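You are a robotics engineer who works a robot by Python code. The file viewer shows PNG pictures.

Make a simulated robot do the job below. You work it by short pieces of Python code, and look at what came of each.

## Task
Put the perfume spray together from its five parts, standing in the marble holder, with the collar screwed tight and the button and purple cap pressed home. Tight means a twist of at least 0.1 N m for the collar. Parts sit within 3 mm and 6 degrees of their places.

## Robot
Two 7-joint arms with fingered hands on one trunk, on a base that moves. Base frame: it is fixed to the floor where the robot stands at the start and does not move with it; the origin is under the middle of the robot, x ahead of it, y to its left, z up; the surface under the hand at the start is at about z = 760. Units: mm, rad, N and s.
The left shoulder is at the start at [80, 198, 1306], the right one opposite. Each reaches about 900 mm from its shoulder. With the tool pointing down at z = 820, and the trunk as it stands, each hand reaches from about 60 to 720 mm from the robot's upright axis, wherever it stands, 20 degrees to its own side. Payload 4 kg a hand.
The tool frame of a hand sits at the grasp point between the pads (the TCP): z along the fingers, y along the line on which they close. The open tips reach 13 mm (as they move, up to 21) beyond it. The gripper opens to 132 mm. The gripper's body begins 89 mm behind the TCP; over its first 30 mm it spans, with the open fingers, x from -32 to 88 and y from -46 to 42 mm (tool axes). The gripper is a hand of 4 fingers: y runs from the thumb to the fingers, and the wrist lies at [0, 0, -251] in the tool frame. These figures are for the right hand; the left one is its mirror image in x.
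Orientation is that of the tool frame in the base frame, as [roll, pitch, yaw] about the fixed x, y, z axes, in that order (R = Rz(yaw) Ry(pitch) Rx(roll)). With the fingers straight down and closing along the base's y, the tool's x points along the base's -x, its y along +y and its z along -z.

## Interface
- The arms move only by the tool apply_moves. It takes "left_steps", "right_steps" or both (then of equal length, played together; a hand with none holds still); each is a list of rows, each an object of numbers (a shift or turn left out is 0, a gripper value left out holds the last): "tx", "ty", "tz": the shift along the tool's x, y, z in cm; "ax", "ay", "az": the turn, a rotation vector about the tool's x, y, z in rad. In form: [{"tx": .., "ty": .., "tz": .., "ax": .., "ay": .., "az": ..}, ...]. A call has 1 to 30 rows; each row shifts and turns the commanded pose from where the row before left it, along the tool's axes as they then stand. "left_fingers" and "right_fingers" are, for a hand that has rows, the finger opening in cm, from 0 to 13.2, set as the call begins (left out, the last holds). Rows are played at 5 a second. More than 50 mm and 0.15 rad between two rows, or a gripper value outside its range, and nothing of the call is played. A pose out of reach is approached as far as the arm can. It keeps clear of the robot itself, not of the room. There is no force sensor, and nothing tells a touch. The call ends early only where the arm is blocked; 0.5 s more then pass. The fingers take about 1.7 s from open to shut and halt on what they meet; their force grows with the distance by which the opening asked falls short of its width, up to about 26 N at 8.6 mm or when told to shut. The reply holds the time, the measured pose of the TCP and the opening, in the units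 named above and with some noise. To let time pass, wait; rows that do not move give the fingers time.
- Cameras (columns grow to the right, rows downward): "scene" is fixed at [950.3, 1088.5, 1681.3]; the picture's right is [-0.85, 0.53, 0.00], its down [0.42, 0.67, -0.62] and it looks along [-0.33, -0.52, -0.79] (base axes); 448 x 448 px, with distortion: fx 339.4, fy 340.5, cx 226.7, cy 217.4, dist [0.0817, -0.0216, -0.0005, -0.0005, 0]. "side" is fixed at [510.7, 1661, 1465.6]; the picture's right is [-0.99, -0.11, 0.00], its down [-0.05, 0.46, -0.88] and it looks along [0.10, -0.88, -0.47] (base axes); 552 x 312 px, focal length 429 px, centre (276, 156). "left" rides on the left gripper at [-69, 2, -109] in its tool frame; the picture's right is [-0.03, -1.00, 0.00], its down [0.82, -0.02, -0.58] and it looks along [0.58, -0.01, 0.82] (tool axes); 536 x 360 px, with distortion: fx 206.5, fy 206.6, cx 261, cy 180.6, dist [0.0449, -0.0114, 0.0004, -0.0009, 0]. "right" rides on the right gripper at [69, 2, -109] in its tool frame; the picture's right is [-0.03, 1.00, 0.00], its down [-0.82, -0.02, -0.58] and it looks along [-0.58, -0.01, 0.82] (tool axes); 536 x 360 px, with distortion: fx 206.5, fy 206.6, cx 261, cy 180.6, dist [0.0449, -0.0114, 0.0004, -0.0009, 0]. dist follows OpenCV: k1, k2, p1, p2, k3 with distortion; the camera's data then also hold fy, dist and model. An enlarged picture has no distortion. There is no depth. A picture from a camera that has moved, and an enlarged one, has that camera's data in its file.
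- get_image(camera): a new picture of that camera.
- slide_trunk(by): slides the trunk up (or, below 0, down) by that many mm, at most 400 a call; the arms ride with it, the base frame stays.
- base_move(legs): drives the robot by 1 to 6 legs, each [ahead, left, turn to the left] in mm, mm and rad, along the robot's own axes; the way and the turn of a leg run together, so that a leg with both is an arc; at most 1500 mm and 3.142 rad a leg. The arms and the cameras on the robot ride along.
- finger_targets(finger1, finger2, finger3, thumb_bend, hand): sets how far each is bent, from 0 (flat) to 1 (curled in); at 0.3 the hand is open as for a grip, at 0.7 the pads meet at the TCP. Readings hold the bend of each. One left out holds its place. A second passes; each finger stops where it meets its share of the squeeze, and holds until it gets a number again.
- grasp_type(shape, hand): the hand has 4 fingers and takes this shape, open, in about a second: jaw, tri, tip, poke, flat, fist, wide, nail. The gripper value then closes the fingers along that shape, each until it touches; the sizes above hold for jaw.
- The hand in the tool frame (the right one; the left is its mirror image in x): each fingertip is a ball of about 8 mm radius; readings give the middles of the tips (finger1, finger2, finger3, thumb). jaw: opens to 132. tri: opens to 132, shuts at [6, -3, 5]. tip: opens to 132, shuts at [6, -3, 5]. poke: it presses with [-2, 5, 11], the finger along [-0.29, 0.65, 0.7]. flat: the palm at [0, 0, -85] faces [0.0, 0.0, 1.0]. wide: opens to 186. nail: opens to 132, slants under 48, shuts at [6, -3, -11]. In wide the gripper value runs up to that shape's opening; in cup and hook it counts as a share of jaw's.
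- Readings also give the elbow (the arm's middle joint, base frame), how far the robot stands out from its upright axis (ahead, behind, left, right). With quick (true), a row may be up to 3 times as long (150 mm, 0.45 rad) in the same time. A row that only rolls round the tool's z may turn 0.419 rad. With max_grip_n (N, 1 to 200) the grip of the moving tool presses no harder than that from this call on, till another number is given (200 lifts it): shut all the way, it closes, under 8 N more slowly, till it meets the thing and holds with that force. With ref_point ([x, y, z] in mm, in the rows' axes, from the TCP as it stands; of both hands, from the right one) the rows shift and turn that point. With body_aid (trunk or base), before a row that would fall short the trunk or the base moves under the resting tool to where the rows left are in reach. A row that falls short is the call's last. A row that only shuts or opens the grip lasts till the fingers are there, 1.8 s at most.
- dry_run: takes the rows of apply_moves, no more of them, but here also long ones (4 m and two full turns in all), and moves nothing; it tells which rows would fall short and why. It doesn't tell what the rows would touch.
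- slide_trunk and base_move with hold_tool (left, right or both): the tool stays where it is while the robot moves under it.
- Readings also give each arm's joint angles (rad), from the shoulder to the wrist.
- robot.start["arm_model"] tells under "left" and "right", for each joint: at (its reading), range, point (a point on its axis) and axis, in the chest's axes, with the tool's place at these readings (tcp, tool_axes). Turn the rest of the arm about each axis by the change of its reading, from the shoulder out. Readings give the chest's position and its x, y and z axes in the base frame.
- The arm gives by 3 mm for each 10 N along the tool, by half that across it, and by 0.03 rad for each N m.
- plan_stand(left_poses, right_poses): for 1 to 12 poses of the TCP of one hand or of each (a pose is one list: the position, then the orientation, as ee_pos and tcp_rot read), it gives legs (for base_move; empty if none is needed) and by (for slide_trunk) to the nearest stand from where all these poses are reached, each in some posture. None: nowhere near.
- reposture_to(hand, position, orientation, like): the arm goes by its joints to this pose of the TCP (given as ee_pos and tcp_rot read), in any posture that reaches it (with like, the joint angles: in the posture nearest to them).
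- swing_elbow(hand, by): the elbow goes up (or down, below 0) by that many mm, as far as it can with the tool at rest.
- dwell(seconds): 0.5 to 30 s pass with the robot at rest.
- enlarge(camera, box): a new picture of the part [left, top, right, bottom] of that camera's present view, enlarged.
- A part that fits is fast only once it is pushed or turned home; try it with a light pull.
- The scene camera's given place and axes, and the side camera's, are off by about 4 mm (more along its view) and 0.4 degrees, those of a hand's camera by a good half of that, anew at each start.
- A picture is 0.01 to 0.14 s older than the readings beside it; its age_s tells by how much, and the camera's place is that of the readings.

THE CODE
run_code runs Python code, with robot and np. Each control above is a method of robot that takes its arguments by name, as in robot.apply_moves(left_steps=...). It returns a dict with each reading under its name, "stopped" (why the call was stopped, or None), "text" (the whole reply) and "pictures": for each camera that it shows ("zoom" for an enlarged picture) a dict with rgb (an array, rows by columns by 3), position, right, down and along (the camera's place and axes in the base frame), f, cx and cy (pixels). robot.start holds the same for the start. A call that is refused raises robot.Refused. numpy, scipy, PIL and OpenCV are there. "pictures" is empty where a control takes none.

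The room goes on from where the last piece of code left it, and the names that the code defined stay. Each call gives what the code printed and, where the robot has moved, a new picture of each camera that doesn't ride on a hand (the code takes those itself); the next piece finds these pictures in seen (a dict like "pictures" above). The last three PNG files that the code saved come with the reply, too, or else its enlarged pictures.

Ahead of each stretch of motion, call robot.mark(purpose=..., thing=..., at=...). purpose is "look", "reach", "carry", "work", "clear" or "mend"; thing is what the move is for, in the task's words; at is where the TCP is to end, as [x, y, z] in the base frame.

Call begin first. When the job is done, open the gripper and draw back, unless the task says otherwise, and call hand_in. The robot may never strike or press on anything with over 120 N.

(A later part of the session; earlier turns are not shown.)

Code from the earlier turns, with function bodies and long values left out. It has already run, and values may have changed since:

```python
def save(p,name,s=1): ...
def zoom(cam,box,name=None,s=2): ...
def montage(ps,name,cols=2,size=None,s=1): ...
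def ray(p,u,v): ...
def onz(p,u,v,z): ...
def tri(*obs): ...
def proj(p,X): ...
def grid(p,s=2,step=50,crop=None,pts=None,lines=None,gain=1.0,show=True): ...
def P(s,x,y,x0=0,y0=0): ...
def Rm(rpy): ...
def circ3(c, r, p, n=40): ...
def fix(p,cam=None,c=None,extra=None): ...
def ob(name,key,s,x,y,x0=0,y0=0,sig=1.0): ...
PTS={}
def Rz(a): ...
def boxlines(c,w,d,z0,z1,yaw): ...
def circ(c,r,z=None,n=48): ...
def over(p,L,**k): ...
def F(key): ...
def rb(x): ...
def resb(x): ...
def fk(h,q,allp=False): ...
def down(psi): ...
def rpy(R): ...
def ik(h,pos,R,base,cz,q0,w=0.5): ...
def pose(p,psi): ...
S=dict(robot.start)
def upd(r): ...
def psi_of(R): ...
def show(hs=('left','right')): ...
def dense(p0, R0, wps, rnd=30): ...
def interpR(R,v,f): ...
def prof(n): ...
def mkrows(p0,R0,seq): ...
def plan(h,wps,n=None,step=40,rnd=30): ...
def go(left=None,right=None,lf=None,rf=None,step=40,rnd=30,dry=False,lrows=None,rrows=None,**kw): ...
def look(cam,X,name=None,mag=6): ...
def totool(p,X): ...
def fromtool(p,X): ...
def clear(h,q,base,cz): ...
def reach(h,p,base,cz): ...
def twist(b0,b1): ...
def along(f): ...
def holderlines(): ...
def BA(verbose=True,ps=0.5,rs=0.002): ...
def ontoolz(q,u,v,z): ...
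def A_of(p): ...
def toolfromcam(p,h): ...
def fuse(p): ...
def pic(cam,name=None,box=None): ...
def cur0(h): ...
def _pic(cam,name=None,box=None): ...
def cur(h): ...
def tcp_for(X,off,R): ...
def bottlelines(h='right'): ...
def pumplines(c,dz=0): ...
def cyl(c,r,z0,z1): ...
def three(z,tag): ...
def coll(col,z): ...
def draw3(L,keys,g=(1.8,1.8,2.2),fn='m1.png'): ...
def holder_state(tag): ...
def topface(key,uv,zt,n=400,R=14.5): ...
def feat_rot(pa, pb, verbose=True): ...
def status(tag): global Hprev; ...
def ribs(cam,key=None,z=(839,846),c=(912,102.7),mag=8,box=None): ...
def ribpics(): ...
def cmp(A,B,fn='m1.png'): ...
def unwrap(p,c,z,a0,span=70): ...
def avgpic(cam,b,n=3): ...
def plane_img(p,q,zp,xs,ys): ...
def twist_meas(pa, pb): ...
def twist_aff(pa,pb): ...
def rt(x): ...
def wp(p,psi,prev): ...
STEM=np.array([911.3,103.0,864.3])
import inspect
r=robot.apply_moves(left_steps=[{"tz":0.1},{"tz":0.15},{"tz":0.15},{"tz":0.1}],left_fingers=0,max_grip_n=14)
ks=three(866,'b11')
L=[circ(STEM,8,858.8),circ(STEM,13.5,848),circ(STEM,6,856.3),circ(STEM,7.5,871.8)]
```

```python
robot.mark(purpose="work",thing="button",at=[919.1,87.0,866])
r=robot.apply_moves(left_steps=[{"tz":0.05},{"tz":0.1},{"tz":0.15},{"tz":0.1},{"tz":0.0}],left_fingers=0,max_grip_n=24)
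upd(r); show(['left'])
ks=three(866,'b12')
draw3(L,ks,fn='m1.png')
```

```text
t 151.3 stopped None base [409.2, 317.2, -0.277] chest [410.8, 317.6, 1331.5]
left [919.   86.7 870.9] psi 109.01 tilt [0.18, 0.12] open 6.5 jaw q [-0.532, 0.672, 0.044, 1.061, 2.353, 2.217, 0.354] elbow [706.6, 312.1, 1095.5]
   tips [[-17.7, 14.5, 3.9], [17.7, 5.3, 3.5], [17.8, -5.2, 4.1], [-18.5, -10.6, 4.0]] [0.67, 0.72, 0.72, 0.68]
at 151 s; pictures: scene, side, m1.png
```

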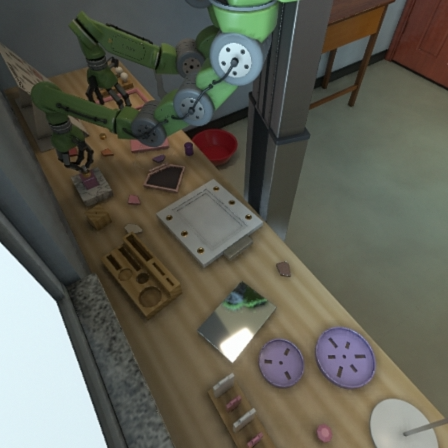

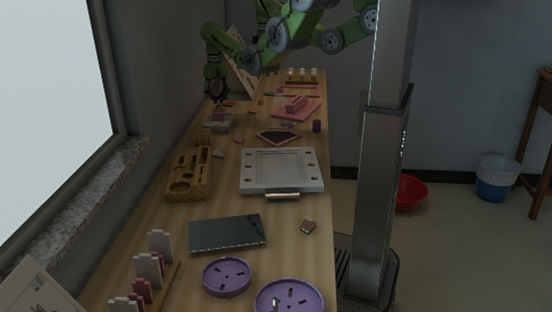

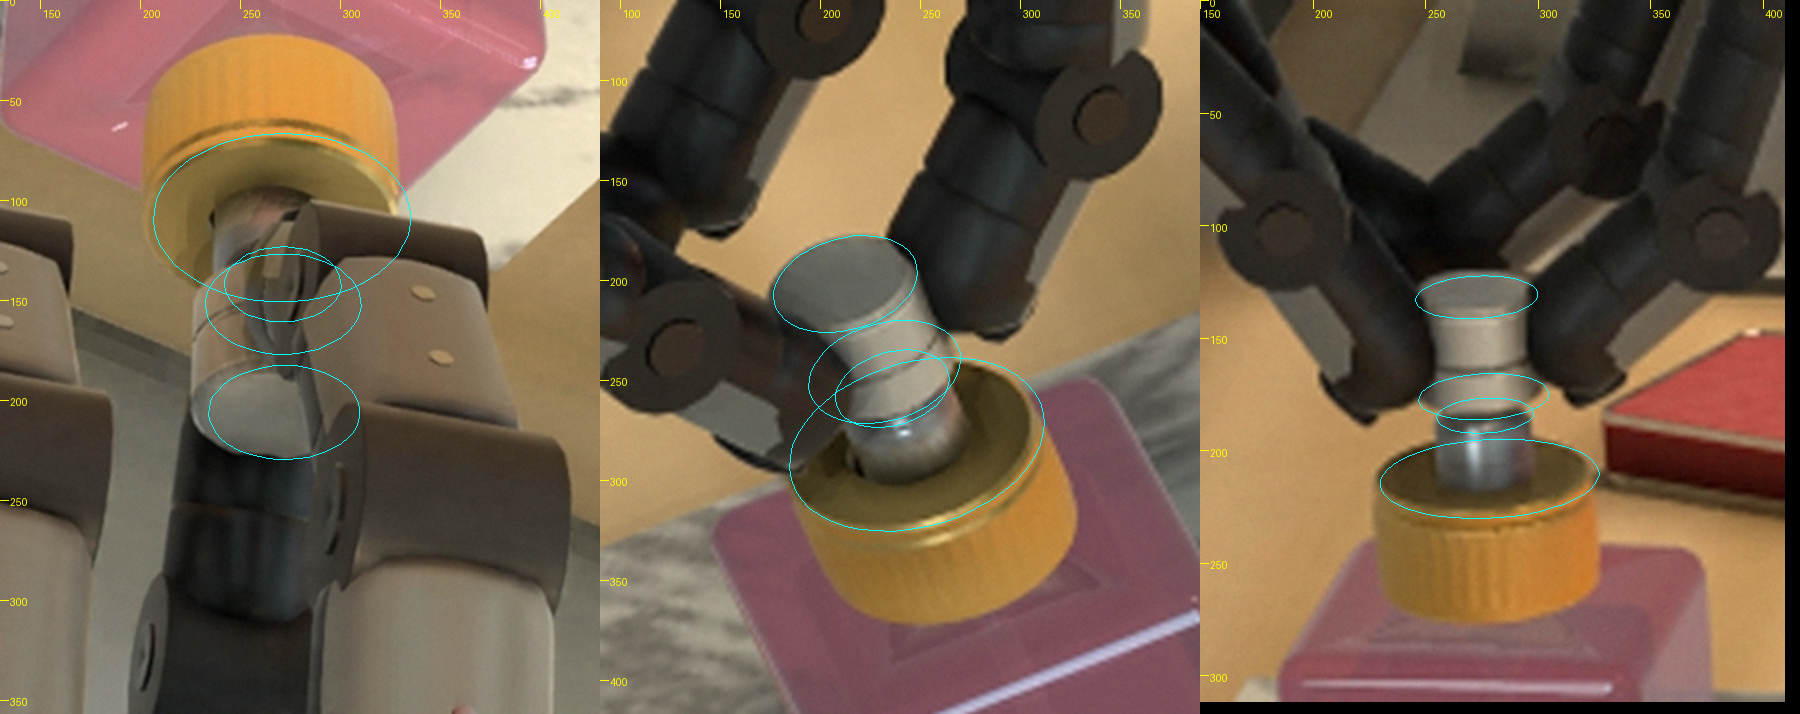

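```python
r=robot.apply_moves(left_steps=[{"tz":0.15},{"tz":0.15},{"tz":0.0}],left_fingers=0,max_grip_n=40)
upd(r); show(['left'])
ks=three(866,'b13')
draw3(L,ks,fn='m1.png')
```

```text
t 152.0 stopped None base [409.2, 317.2, -0.277] chest [408.7, 317.0, 1330.4]
left [919.4  87.2 870.9] psi 109.00 tilt [0.18, 0.19] open 6.8 jaw q [-0.532, 0.679, 0.038, 1.051, 2.358, 2.206, 0.361] elbow [705.4, 307.6, 1097.2]
   tips [[-17.7, 14.5, 3.9], [17.7, 5.3, 3.5], [17.8, -5.2, 4.1], [-18.5, -10.6, 4.0]] [0.67, 0.72, 0.72, 0.68]
at 152 s; pictures: scene, side, m1.png
```

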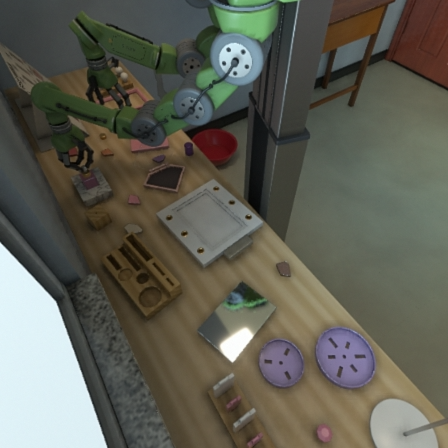

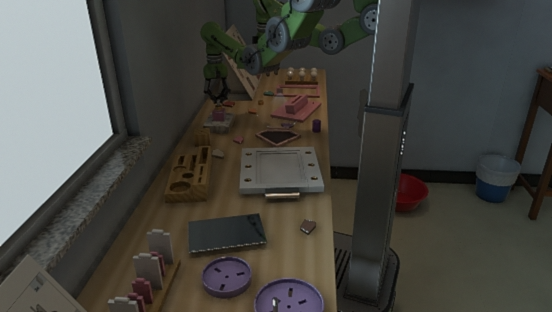

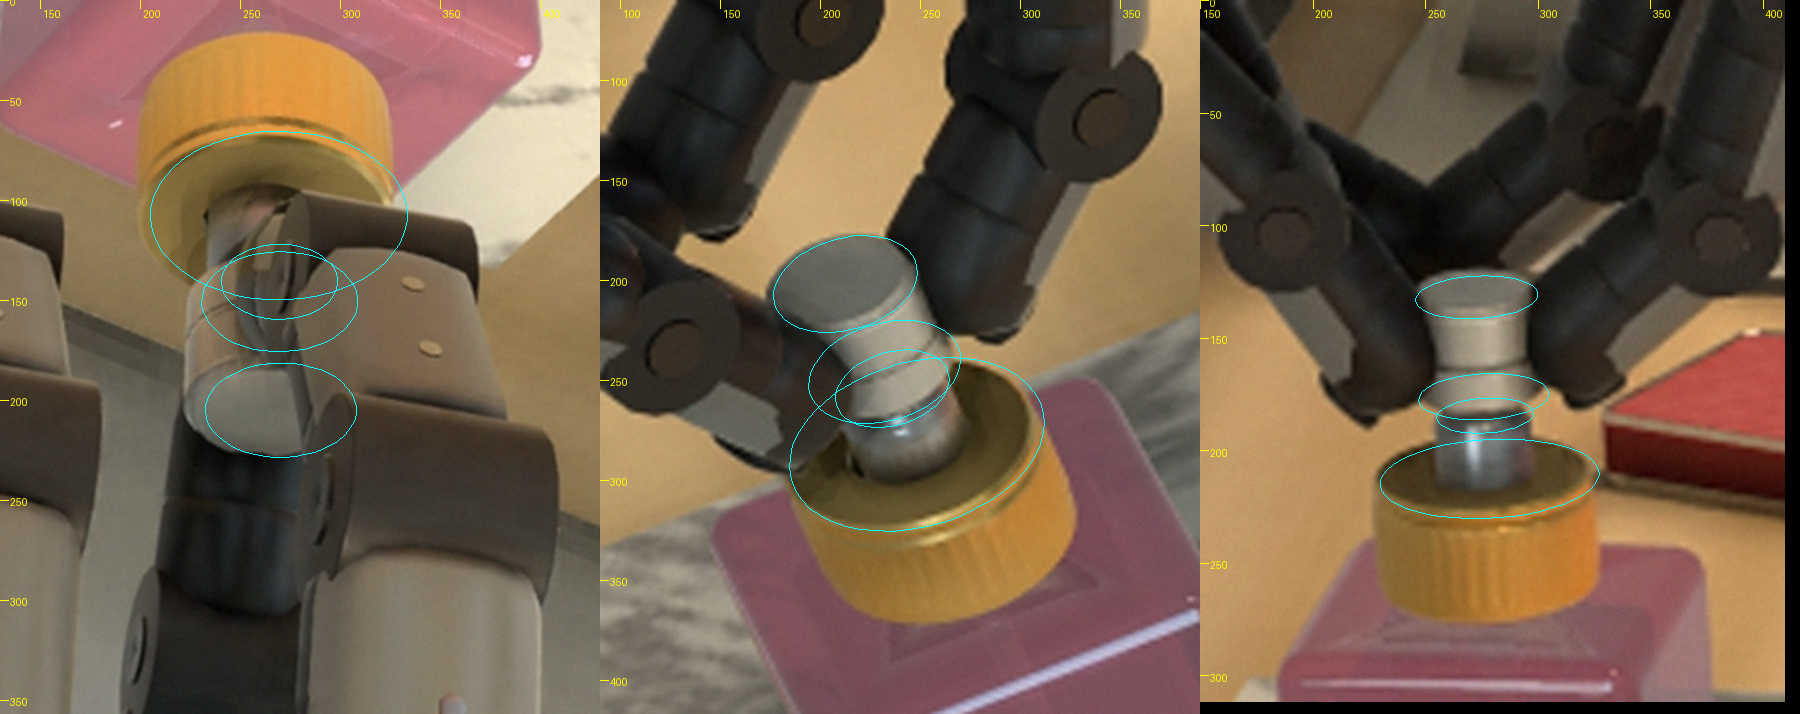

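```python
robot.mark(purpose="work",thing="button",at=[919.1,87.0,873.6])
r=robot.apply_moves(left_steps=[{"tz":-0.5},{"tz":-0.4},{"tz":-0.2},{"tz":0.0}],left_fingers=0,max_grip_n=14)
upd(r); show(['left'])
ks=three(866,'b14')
draw3(L,ks,fn='m1.png')
```

```text
t 153.3 stopped None base [409.3, 317.1, -0.277] chest [411.2, 315.8, 1330.2]
left [919.4  87.2 874. ] psi 108.86 tilt [0.12, -0.07] open 6.2 jaw q [-0.531, 0.663, 0.056, 1.072, 2.342, 2.236, 0.34] elbow [706.1, 311.0, 1097.2]
   tips [[-17.7, 14.5, 3.9], [17.7, 5.3, 3.5], [17.8, -5.2, 4.1], [-17.4, -10.0, 5.4]] [0.67, 0.72, 0.71, 0.68]
at 153 s; pictures: scene, side, m1.png
```

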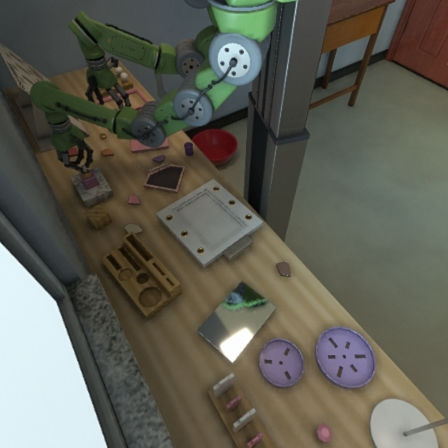

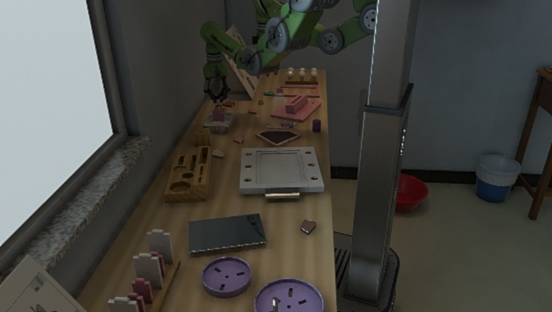

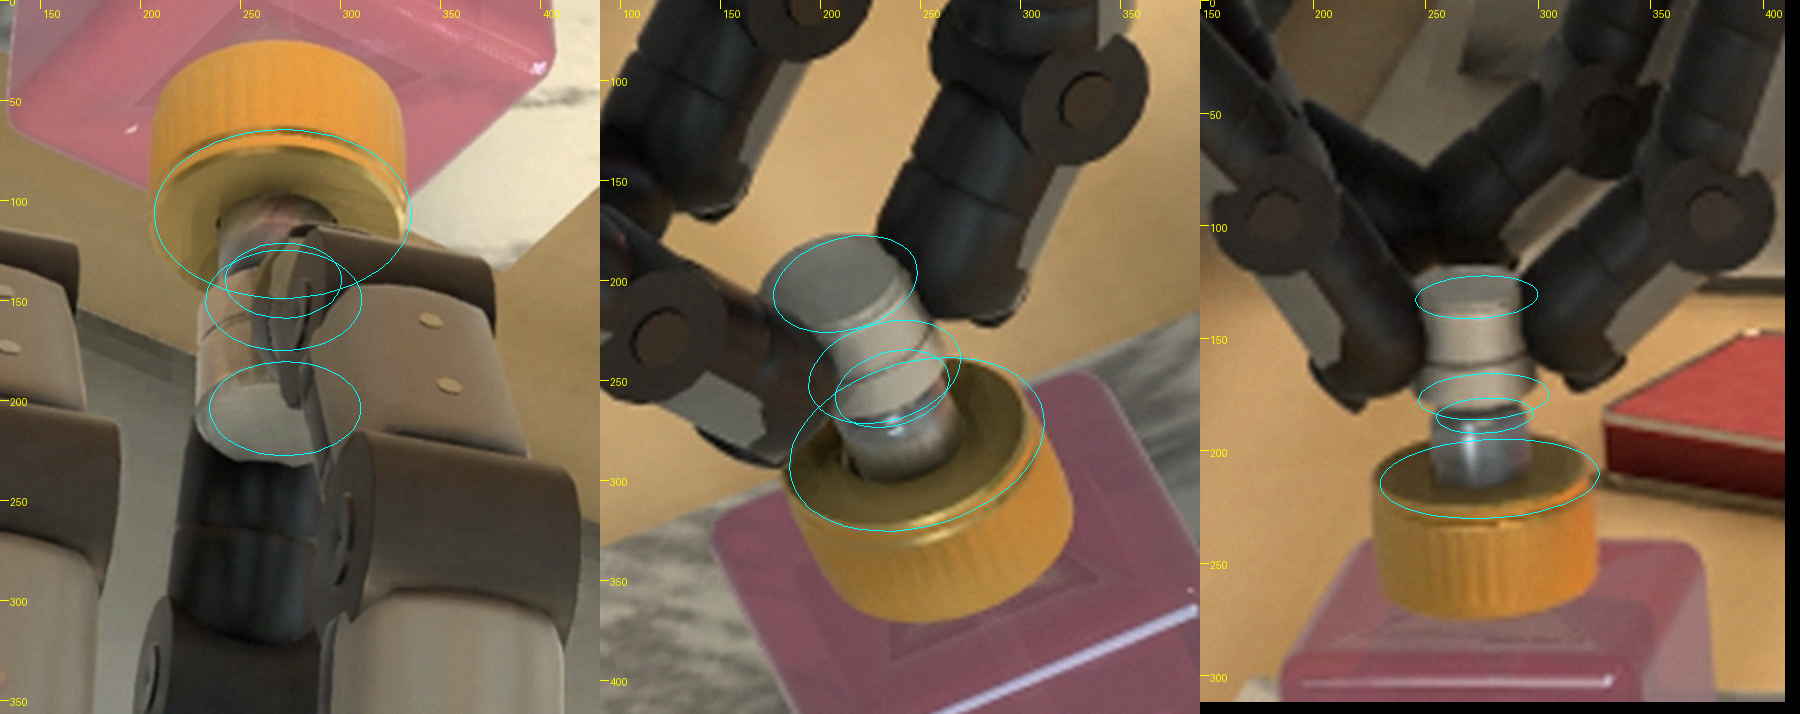

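```python
r=robot.apply_moves(left_steps=[{"tz":-0.2},{"tz":0.0}])
upd(r); show(['left'])
ks=three(866,'b15')
draw3(L,ks,fn='m1.png')
```

```text
t 153.8 stopped None base [409.3, 317.2, -0.277] chest [411.3, 315.8, 1330.2]
left [918.7  87.8 874.6] psi 108.92 tilt [0.14, -0.05] open 6.2 jaw q [-0.532, 0.658, 0.061, 1.077, 2.335, 2.246, 0.335] elbow [707.8, 309.6, 1097.2]
   tips [[-17.7, 14.5, 3.9], [17.7, 5.3, 3.5], [17.8, -5.2, 4.1], [-17.4, -10.0, 5.4]] [0.67, 0.71, 0.71, 0.68]
at 154 s; pictures: scene, side, m1.png
```

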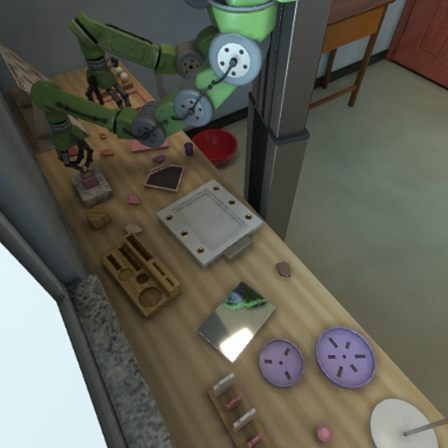

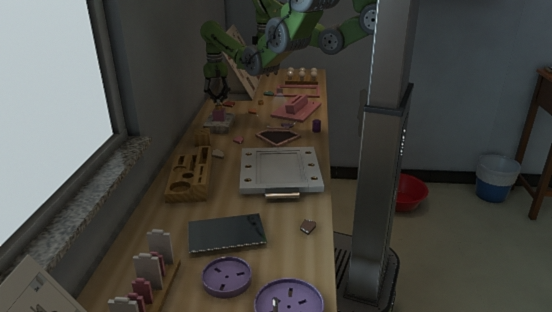

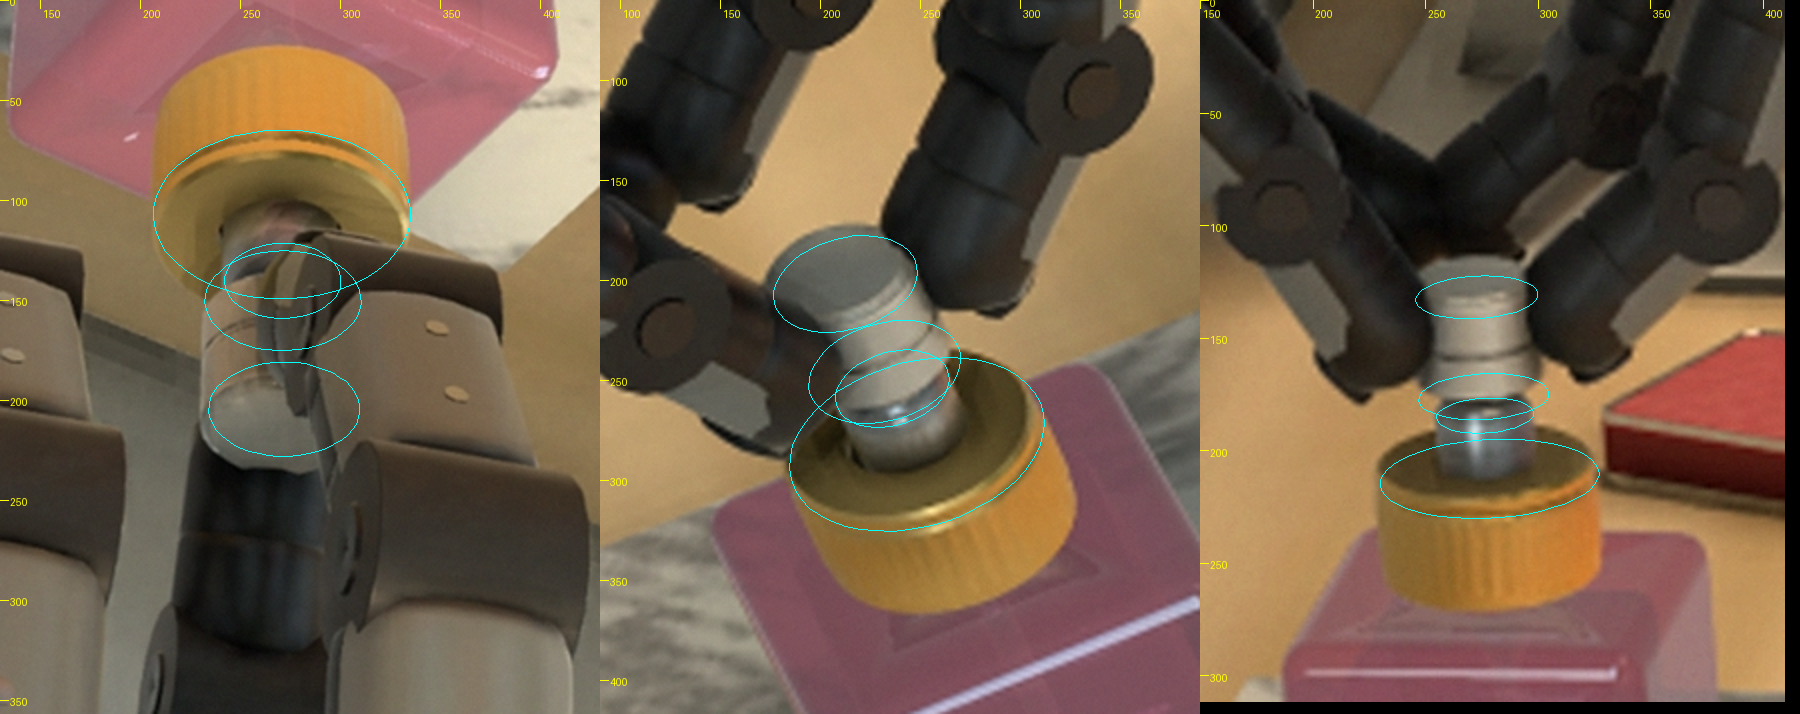

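```python
print(PTS['cap'])
C=np.array([522.9,112.3,785.])
a=look('scene',C,'c_sc.png',mag=10); b=look('side',C,'c_sd.png',mag=10)
print(type(a), a.keys() if hasattr(a,'keys') else a)
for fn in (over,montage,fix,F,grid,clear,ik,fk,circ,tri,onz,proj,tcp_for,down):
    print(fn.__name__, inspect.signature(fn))
```

```text
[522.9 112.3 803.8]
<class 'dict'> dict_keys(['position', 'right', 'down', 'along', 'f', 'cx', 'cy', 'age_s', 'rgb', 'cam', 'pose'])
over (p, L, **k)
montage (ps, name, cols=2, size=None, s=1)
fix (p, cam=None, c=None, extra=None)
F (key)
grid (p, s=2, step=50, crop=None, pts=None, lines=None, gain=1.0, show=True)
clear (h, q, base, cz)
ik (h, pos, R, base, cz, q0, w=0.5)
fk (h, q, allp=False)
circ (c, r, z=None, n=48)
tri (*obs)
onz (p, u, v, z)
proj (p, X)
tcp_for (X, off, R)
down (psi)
at 154 s; pictures: 601_zoom.png, 603_zoom.png
```

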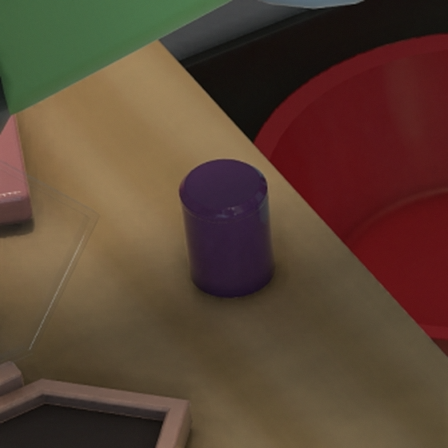

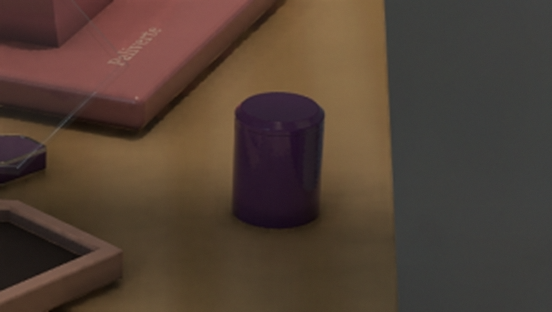

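```python
from PIL import Image
a=look('scene',C,None,mag=16); b=look('side',C,None,mag=16)
qa=fix(a); qb=fix(b)
c=[522.9,112.3]
Lc=[circ(c,15.5,760.5),circ(c,15.5,800.8),circ(c,13.5,803.8)]
ia=over(qa,Lc,gain=2.2,s=2,show=False) if False else None
try:
    ia=grid(qa,s=2,lines=Lc,gain=2.2,show=False); ib=grid(qb,s=2,lines=Lc,gain=2.4,show=False)
    W=ia.size[0]+ib.size[0]; im=Image.new('RGB',(W,max(ia.size[1],ib.size[1]))); im.paste(ia,(0,0)); im.paste(ib,(ia.size[0],0)); im.thumbnail((1900,1900)); im.save('m1.png')
except Exception as e:
    print('err',e)
```

```text
err grid.<locals>.<lambda>() takes 2 positional arguments but 3 were given
at 154 s; pictures: 605_zoom.png, 607_zoom.png
```

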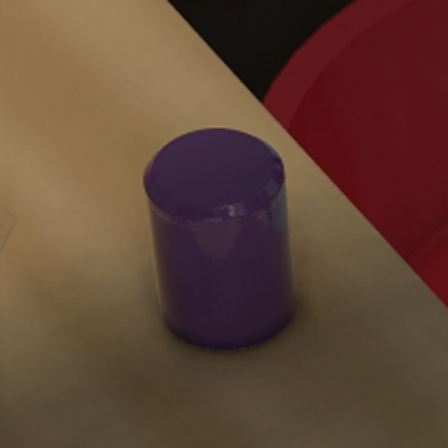

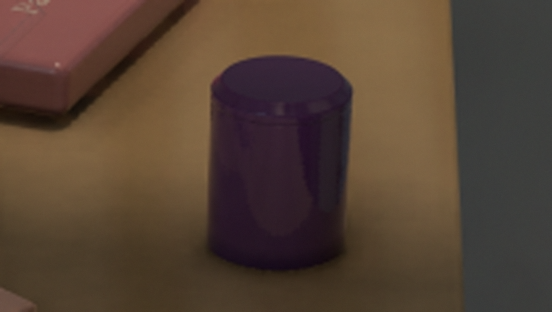

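```python
from PIL import ImageDraw
def ov(q,lines,s=2,gain=2.0,crop=None):
    rgb=np.clip(q['rgb'].astype(float)*gain,0,255).astype(np.uint8)
    im=Image.fromarray(rgb); 
    im=im.resize((int(im.size[0]*s),int(im.size[1]*s)),Image.BICUBIC)
    d=ImageDraw.Draw(im)
    for l in lines:
        pts=[np.array(proj(q,X))[:2] for X in l]
        pts=[((u+0.5)*s-0.5,(v+0.5)*s-0.5) for u,v in pts]
        d.line(pts,fill=(0,255,255),width=1)
    if crop: im=im.crop([int(c*s) for c in crop])
    return im
def row(ims,fn='m1.png'):
    W=sum(i.size[0] for i in ims); H=max(i.size[1] for i in ims)
    im=Image.new('RGB',(W,H)); x=0
    for i in ims: im.paste(i,(x,0)); x+=i.size[0]
    if W>1900: im=im.resize((1900,int(H*1900/W)),Image.LANCZOS)
    im.save(fn)
print(np.array(Lc[0]).shape, proj(qa,[522.9,112.3,803.8]))
row([ov(qa,Lc,s=2,gain=2.2,crop=(60,60,380,400)),ov(qb,Lc,s=2.2,gain=2.4,crop=(130,0,430,312))])
```

```text
(48, 3) [213.6 171.9]
at 154 s; pictures: m1.png
```

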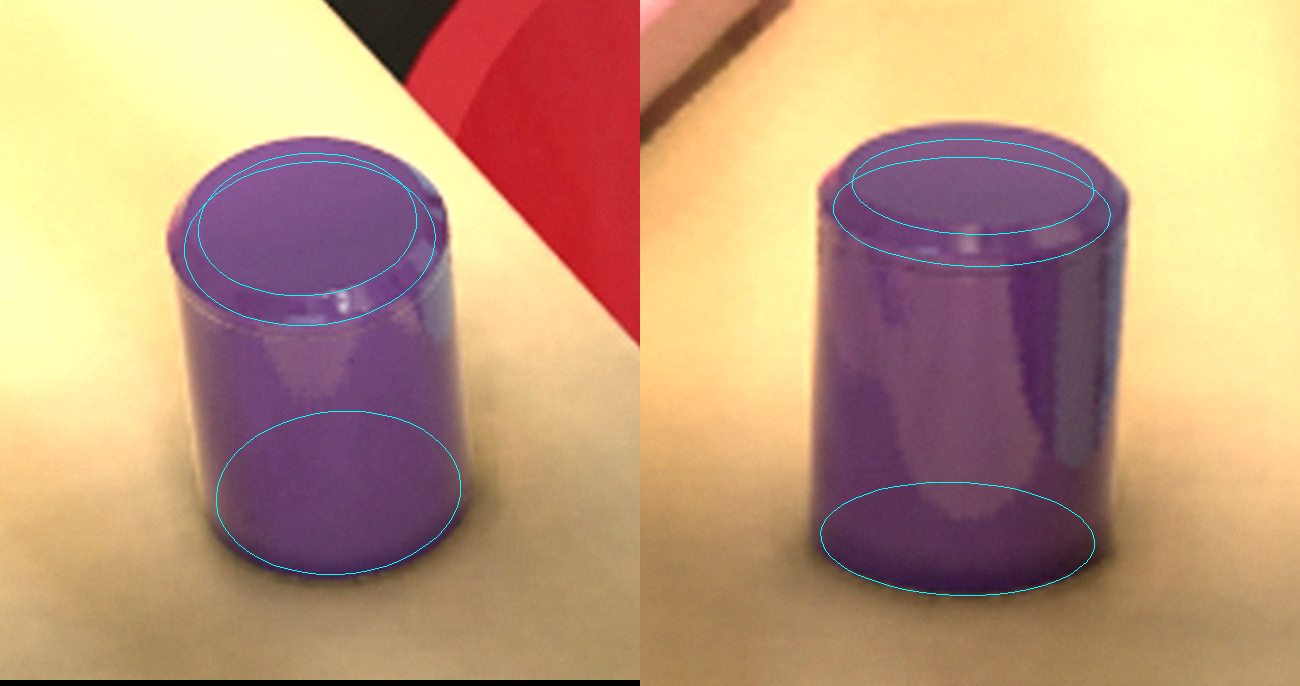

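```python
c=[522.5,111.2]
Lc=[circ(c,17.2,760.5),circ(c,17.3,801.5),circ(c,14.8,804.5)]
row([ov(qa,Lc,s=2,gain=2.2,crop=(60,60,380,400)),ov(qb,Lc,s=2.2,gain=2.4,crop=(130,0,430,312))])
print(robot.start['arm_model']['left'].keys() if hasattr(robot.start['arm_model']['left'],'keys') else type(robot.start['arm_model']['left']))
for h in ('left','right'):
    q=np.array(S[h+'_joint angles'])
    out=fk(h,q,allp=True)
    print(h,[np.round(np.array(o),0) for o in out] if isinstance(out,(list,tuple)) else out)
print(S['chest position'],S['chest axes'])
```

```text
dict_keys(['at', 'range', 'point', 'axis', 'slides', 'tcp', 'tool_axes'])
left [array([ 549.,  -80., -452.]), array([[ 1., -1.,  0.],
       [-1., -1., -0.],
       [ 0., -0., -1.]]), array([[  76.,  198.,  100.],
       [  77.,  198.,    0.],
       [ 165.,  146., -132.],
       [ 284.,   76., -235.],
       [ 373.,   23., -248.],
       [ 548.,  -79., -201.],
       [ 548.,  -79., -271.]])]
right [array([ 407., -234., -362.]), array([[-1., -1.,  0.],
       [-1.,  1., -0.],
       [-0., -0., -1.]]), array([[  76., -197.,  100.],
       [  77., -197.,    0.],
       [ -29., -186., -130.],
       [ 119., -202., -217.],
       [ 222., -213., -205.],
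       [ 406., -233., -111.],
       [ 406., -233., -181.]])]
[411.3, 315.8, 1330.2] [[0.9614, -0.2753, -0.0023], [0.2753, 0.9614, 0.0009], [0.002, -0.0015, 1.0]]
at 154 s; pictures: m1.png
```

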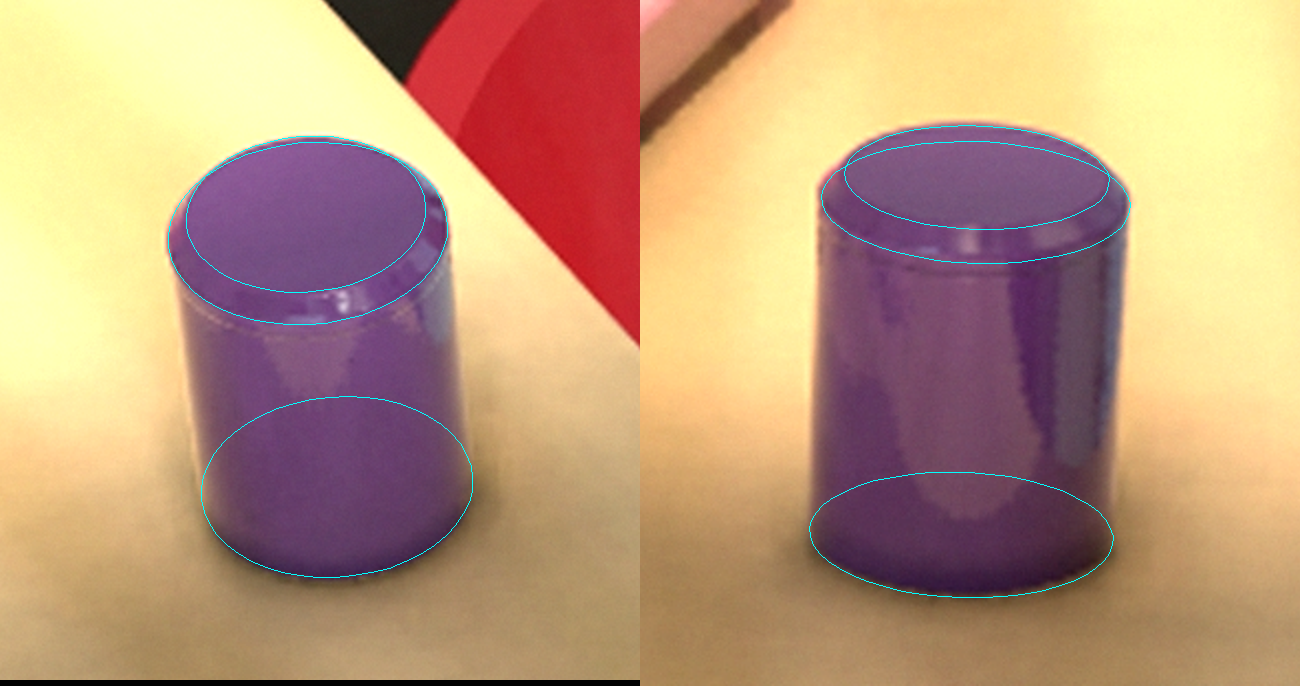

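```python
CAP=np.array([522.6,111.2,804.5]); PTS['cap']=CAP
print(S['trunk travel left (down, up)'])
am=robot.start['arm_model']['left']; print(np.round(am['range'],2)); print(np.round(robot.start['arm_model']['right']['range'],2))
p0,R0=cur('left'); ps0=psi_of(R0); print(p0,ps0)
w=[(np.array([919,87.5,915.]),None), wp(np.array([770,235,905.]),np.radians(135) if abs(ps0)<7 else 135,ps0)]
print(w[1])
```

```text
[-740.0, 100.0]
[[-1.9  1.9]
 [-1.1  2.2]
 [-0.5  1.7]
 [ 0.   2.6]
 [-2.9  2.9]
 [-2.9  2.9]
 [-3.   3. ]]
[[-1.9  1.9]
 [-1.1  2.2]
 [-0.5  1.7]
 [ 0.   2.6]
 [-2.9  2.9]
 [-2.9  2.9]
 [-3.   3. ]]
[918.7  87.8 874.6] 1.9010467120170185
(array([770., 235., 905.]), (array([[ 0.7, -0.7,  0. ],
       [-0.7, -0.7,  0. ],
       [ 0. ,  0. , -1. ]]), np.float64(0.45514777817532637)))
at 154 s; pictures: none, as the robot has not moved
```

```python
rad=np.radians
def path_to_cap(p0,ps0):
    pts=[([918.7,87.8,912.],None),([790,215,915.],130),([610,225,885.],165),([522.6,130,850.],180),([522.6,111.2,797.],180)]
    w=[];prev=ps0
    for p,ps in pts:
        if ps is None: w.append((np.array(p,float),None))
        else: w.append(wp(np.array(p,float),rad(ps),prev)); prev=rad(ps)
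    return w
w=path_to_cap(p0,ps0)
r=go(left=w,dry=True)
print(r['text'] if isinstance(r,dict) else r)
```

```text
17 rows: left hand would fall short: row 14, 15, 16, 17 (row 14: the arm would meet the other arm; short by 18.0 mm and 0.035 rad; the last pose is in reach with the trunk moved by 50.0 mm; with body_aid the robot looks for a place from which the rows are in reach)
left fingertips at the last pose, as now bent (base frame): [[504.0, 97.0, 794.0], [540.0, 106.0, 794.0], [540.0, 116.0, 794.0], [504.0, 122.0, 793.0]]
left hand would fall short: row 14, 15, 16, 17 (row 14: the arm would meet the other arm; short by 18.0 mm and 0.035 rad; the last pose is in reach with the trunk moved by 50.0 mm; with body_aid the robot looks for a place from which the rows are in reach)
left fingertips at the last pose, as now bent (base frame): [[504.0, 97.0, 794.0], [540.0, 106.0, 794.0], [540.0, 116.0, 794.0], [504.0, 122.0, 793.0]]
at 154 s; pictures: scene, side
```

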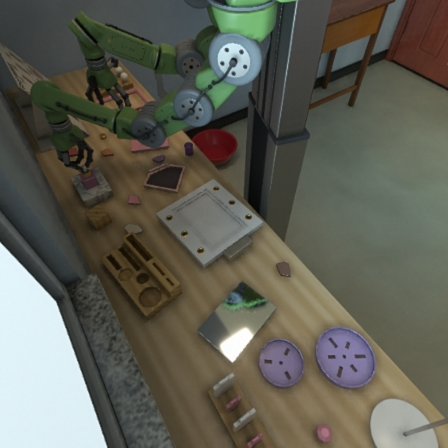

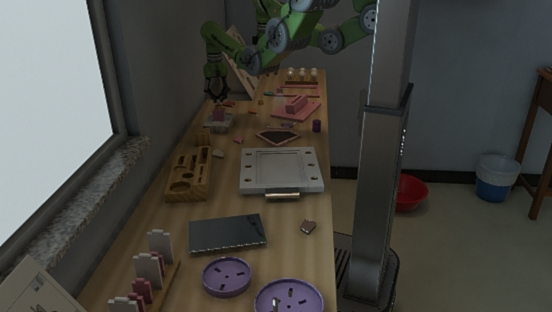

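```python
pr,Rr=cur('right'); psr=psi_of(Rr)
for tgt,ps in (([700,-200,975],45),([660,-280,980],45),([620,-330,980],45)):
    wr=[wp(np.array(tgt,float),rad(ps),psr)]
    r=go(left=w,right=wr,dry=True)
    print('---',tgt)
```

```text
17 rows: left hand would fall short: row 15, 16 (row 15: the arm would meet the other arm; short by 16.0 mm and 0.017 rad; the last pose is in reach with the trunk moved by 50.0 mm; with body_aid the robot looks for a place from which the rows are in reach)
left fingertips at the last pose, as now bent (base frame): [[504.0, 97.0, 794.0], [540.0, 106.0, 794.0], [540.0, 116.0, 794.0], [504.0, 122.0, 793.0]]
right fingertips at the last pose, as now bent (base frame): [[651.0, -175.0, 969.0], [676.0, -148.0, 970.0], [750.0, -222.0, 970.0], [726.0, -249.0, 969.0]]
--- [700, -200, 975]
17 rows: every row is in reach
left fingertips at the last pose, as now bent (base frame): [[504.0, 97.0, 794.0], [540.0, 106.0, 794.0], [540.0, 116.0, 794.0], [504.0, 122.0, 793.0]]
right fingertips at the last pose, as now bent (base frame): [[611.0, -255.0, 974.0], [636.0, -228.0, 975.0], [710.0, -303.0, 975.0], [685.0, -329.0, 974.0]]
--- [660, -280, 980]
17 rows: every row is in reach
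left fingertips at the last pose, as now bent (base frame): [[504.0, 97.0, 794.0], [540.0, 106.0, 794.0], [540.0, 116.0, 794.0], [504.0, 122.0, 793.0]]
right fingertips at the last pose, as now bent (base frame): [[572.0, -305.0, 974.0], [596.0, -278.0, 975.0], [671.0, -352.0, 974.0], [646.0, -379.0, 973.0]]
--- [620, -330, 980]
at 154 s; pictures: scene, side
```

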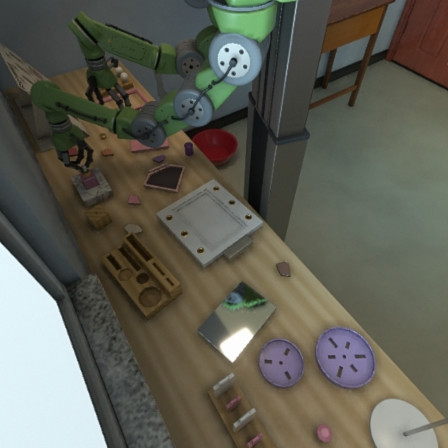

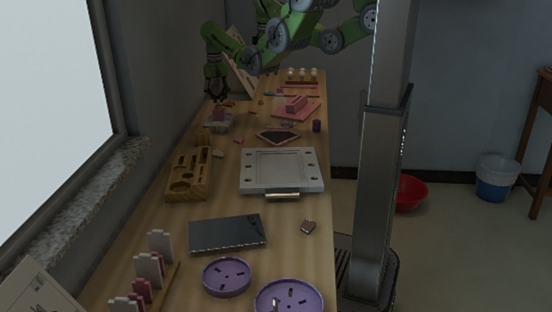

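```python
LIDP=np.array([(610,140,785),(584,127,824),(669,94,925),(754,127,824),(728,140,785)],float)
lidpts=np.vstack([np.linspace(LIDP[i],LIDP[i+1],25) for i in range(4)])
def boxd(P_,lo,hi): return np.linalg.norm(np.maximum(0,np.maximum(lo-P_,P_-hi)),axis=1).min()
def handclear(p,R,op,capheld=False):
    T=(lidpts-p)@R
    d=min(boxd(T,np.array([-35,-op/2-38,-138]),np.array([35,op/2+38,13])),boxd(T,np.array([-95,-50,-260]),np.array([40,50,-85])))
    if capheld: d=min(d,boxd(T,np.array([-18,-18,-10]),np.array([18,18,38])))
    return d
def path_to_cap(p0,ps0):
    pts=[([p0[0],p0[1],912.],None),([790,235,915.],130),([610,250,890.],165),([522.6,205,865.],180),([522.6,111.2,845.],180)]
    w=[];prev=ps0
    for p,ps in pts:
        if ps is None: w.append((np.array(p,float),None))
        else: w.append(wp(np.array(p,float),rad(ps),prev)); prev=rad(ps)
    return w
w=path_to_cap(p0,ps0)
pl=plan('left',w)
print(type(pl),len(pl), type(pl[0]), pl[0] if not isinstance(pl[0],list) else pl[0][:2])
wr=[wp(np.array([630,-320,985.]),rad(45),psr)]
r=go(left=w,right=wr,dry=True)
b=look('side',[650,-200,880],None,mag=3.5)
row([ov(fix(b),[np.linspace([740,-20,953],[630,-320,972],10)],s=2.5,gain=2.0)])
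```

```text
<class 'list'> 18 <class 'dict'> {'tx': -0.00171, 'ty': -0.00185, 'tz': -1.88565, 'ax': 0.0, 'ay': 0.0, 'az': 0.0}
18 rows: left hand would fall short: row 16, 17, 18 (row 16: the arm would meet the other arm; short by 8.0 mm and 0.0 rad; no clear posture reaches the last pose from here; it does with the base -71.0 mm ahead and -71.0 to the left; it does with the tool turned by [-0.262, 0.0, 0.0] rad about the base axes; with body_aid the robot looks for a place from which the rows are in reach)
left fingertips at the last pose, as now bent (base frame): [[504.0, 97.0, 843.0], [540.0, 106.0, 843.0], [540.0, 116.0, 843.0], [504.0, 122.0, 842.0]]
right fingertips at the last pose, as now bent (base frame): [[582.0, -295.0, 978.0], [606.0, -269.0, 979.0], [681.0, -343.0, 979.0], [656.0, -369.0, 978.0]]
at 154 s; pictures: scene, side, m1.png
```

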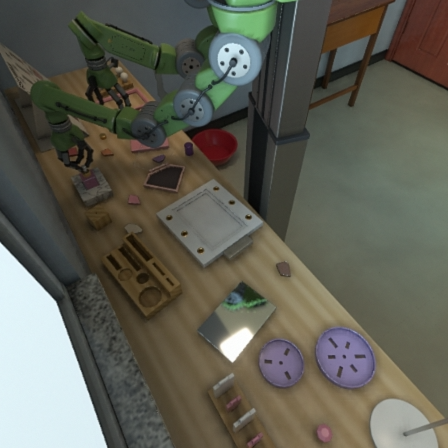

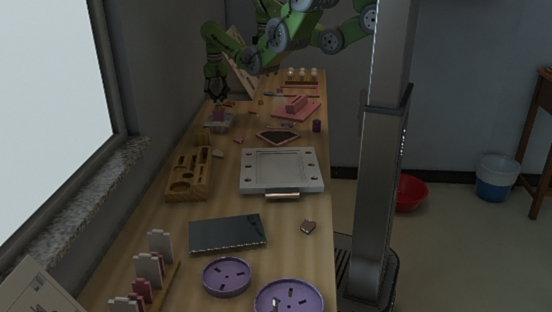

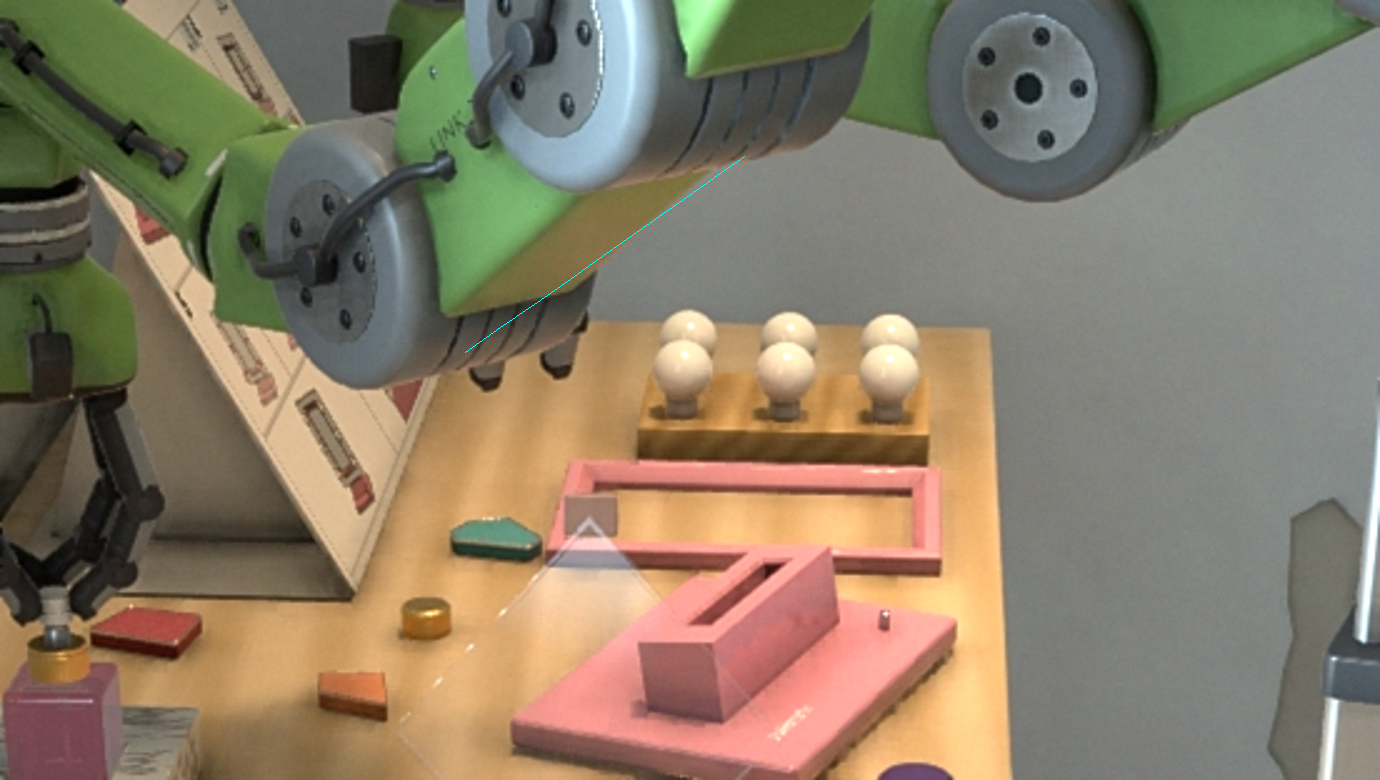

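```python
from scipy.spatial.transform import Rotation as Rot
def poses_of(p,R,rows):
    out=[]
    for r_ in rows:
        p=p+R@np.array([r_.get('tx',0),r_.get('ty',0),r_.get('tz',0)])*10
        R=R@Rot.from_rotvec([r_.get('ax',0),r_.get('ay',0),r_.get('az',0)]).as_matrix()
        out.append((p,R))
    return out
print([round(handclear(p,R,55)) for p,R in poses_of(p0,R0,pl)])
for tgt,ps in (([640,-400,1000],35),([600,-420,1020],35),([680,-400,1040],35)):
    wr=[wp(np.array(tgt,float),rad(ps),psr)]
    r=go(left=w,right=wr,dry=True)
    print('---',tgt)
```

```text
[111, 107, 90, 80, 75, 73, 69, 61, 60, 69, 67, 59, 46, 38, 35, 31, 29, 28]
18 rows: every row is in reach
left fingertips at the last pose, as now bent (base frame): [[504.0, 97.0, 843.0], [540.0, 106.0, 843.0], [540.0, 116.0, 843.0], [504.0, 122.0, 842.0]]
right fingertips at the last pose, as now bent (base frame): [[597.0, -366.0, 993.0], [625.0, -345.0, 994.0], [686.0, -430.0, 994.0], [657.0, -452.0, 993.0]]
--- [640, -400, 1000]
18 rows: every row is in reach
left fingertips at the last pose, as now bent (base frame): [[504.0, 97.0, 843.0], [540.0, 106.0, 843.0], [540.0, 116.0, 843.0], [504.0, 122.0, 842.0]]
right fingertips at the last pose, as now bent (base frame): [[557.0, -386.0, 1013.0], [586.0, -365.0, 1014.0], [646.0, -451.0, 1014.0], [617.0, -472.0, 1013.0]]
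--- [600, -420, 1020]
18 rows: every row is in reach
left fingertips at the last pose, as now bent (base frame): [[504.0, 97.0, 843.0], [540.0, 106.0, 843.0], [540.0, 116.0, 843.0], [504.0, 122.0, 842.0]]
right fingertips at the last pose, as now bent (base frame): [[637.0, -366.0, 1033.0], [665.0, -345.0, 1034.0], [726.0, -431.0, 1034.0], [697.0, -452.0, 1033.0]]
--- [680, -400, 1040]
at 154 s; pictures: scene, side
```

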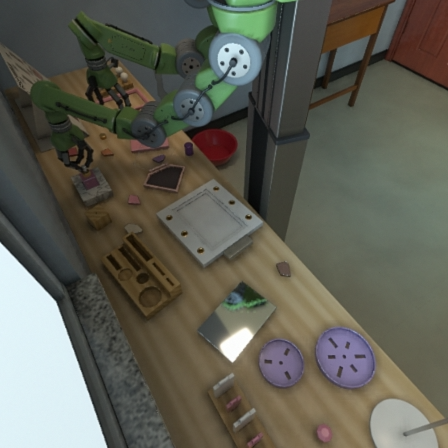

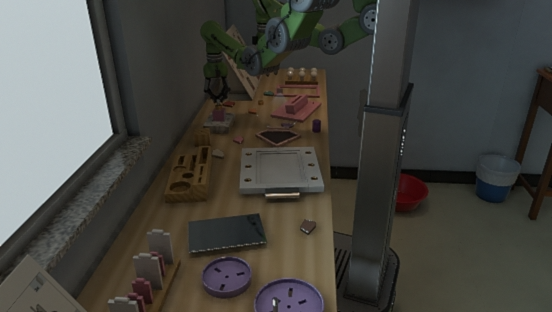

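```python
robot.mark(purpose="work",thing="button",at=[919.1,87.0,871.5])
upd(robot.apply_moves(left_steps=[{"tz":0.42}]))
robot.mark(purpose="clear",thing="button",at=[919,87,912])
upd(robot.apply_moves(left_steps=[{"tz":0.0},{"tz":-1.5},{"tz":-2.5}],left_fingers=5.4,max_grip_n=200))
show(['left'])
ks=three(860,'b16')
L=[circ(STEM,8,859.2),circ(STEM,13.5,848),circ(STEM,13.5,835),circ(STEM,7.5,872.2)]
draw3(L,ks,fn='m1.png')
```

```text
t 156.7 stopped None base [409.2, 317.2, -0.277] chest [410.2, 315.4, 1330.7]
left [918.3  87.1 911.3] psi 108.86 tilt [0.15, -0.15] open 53.8 jaw q [-0.532, 0.641, 0.14, 1.11, 2.222, 2.412, 0.222] elbow [706.8, 307.7, 1102.6]
   tips [[-17.8, 35.3, 5.1], [17.5, 34.5, 5.1], [18.0, -34.7, 4.9], [-17.3, -34.9, 4.9]] [0.53, 0.54, 0.54, 0.54]
at 157 s; pictures: scene, side, m1.png
```

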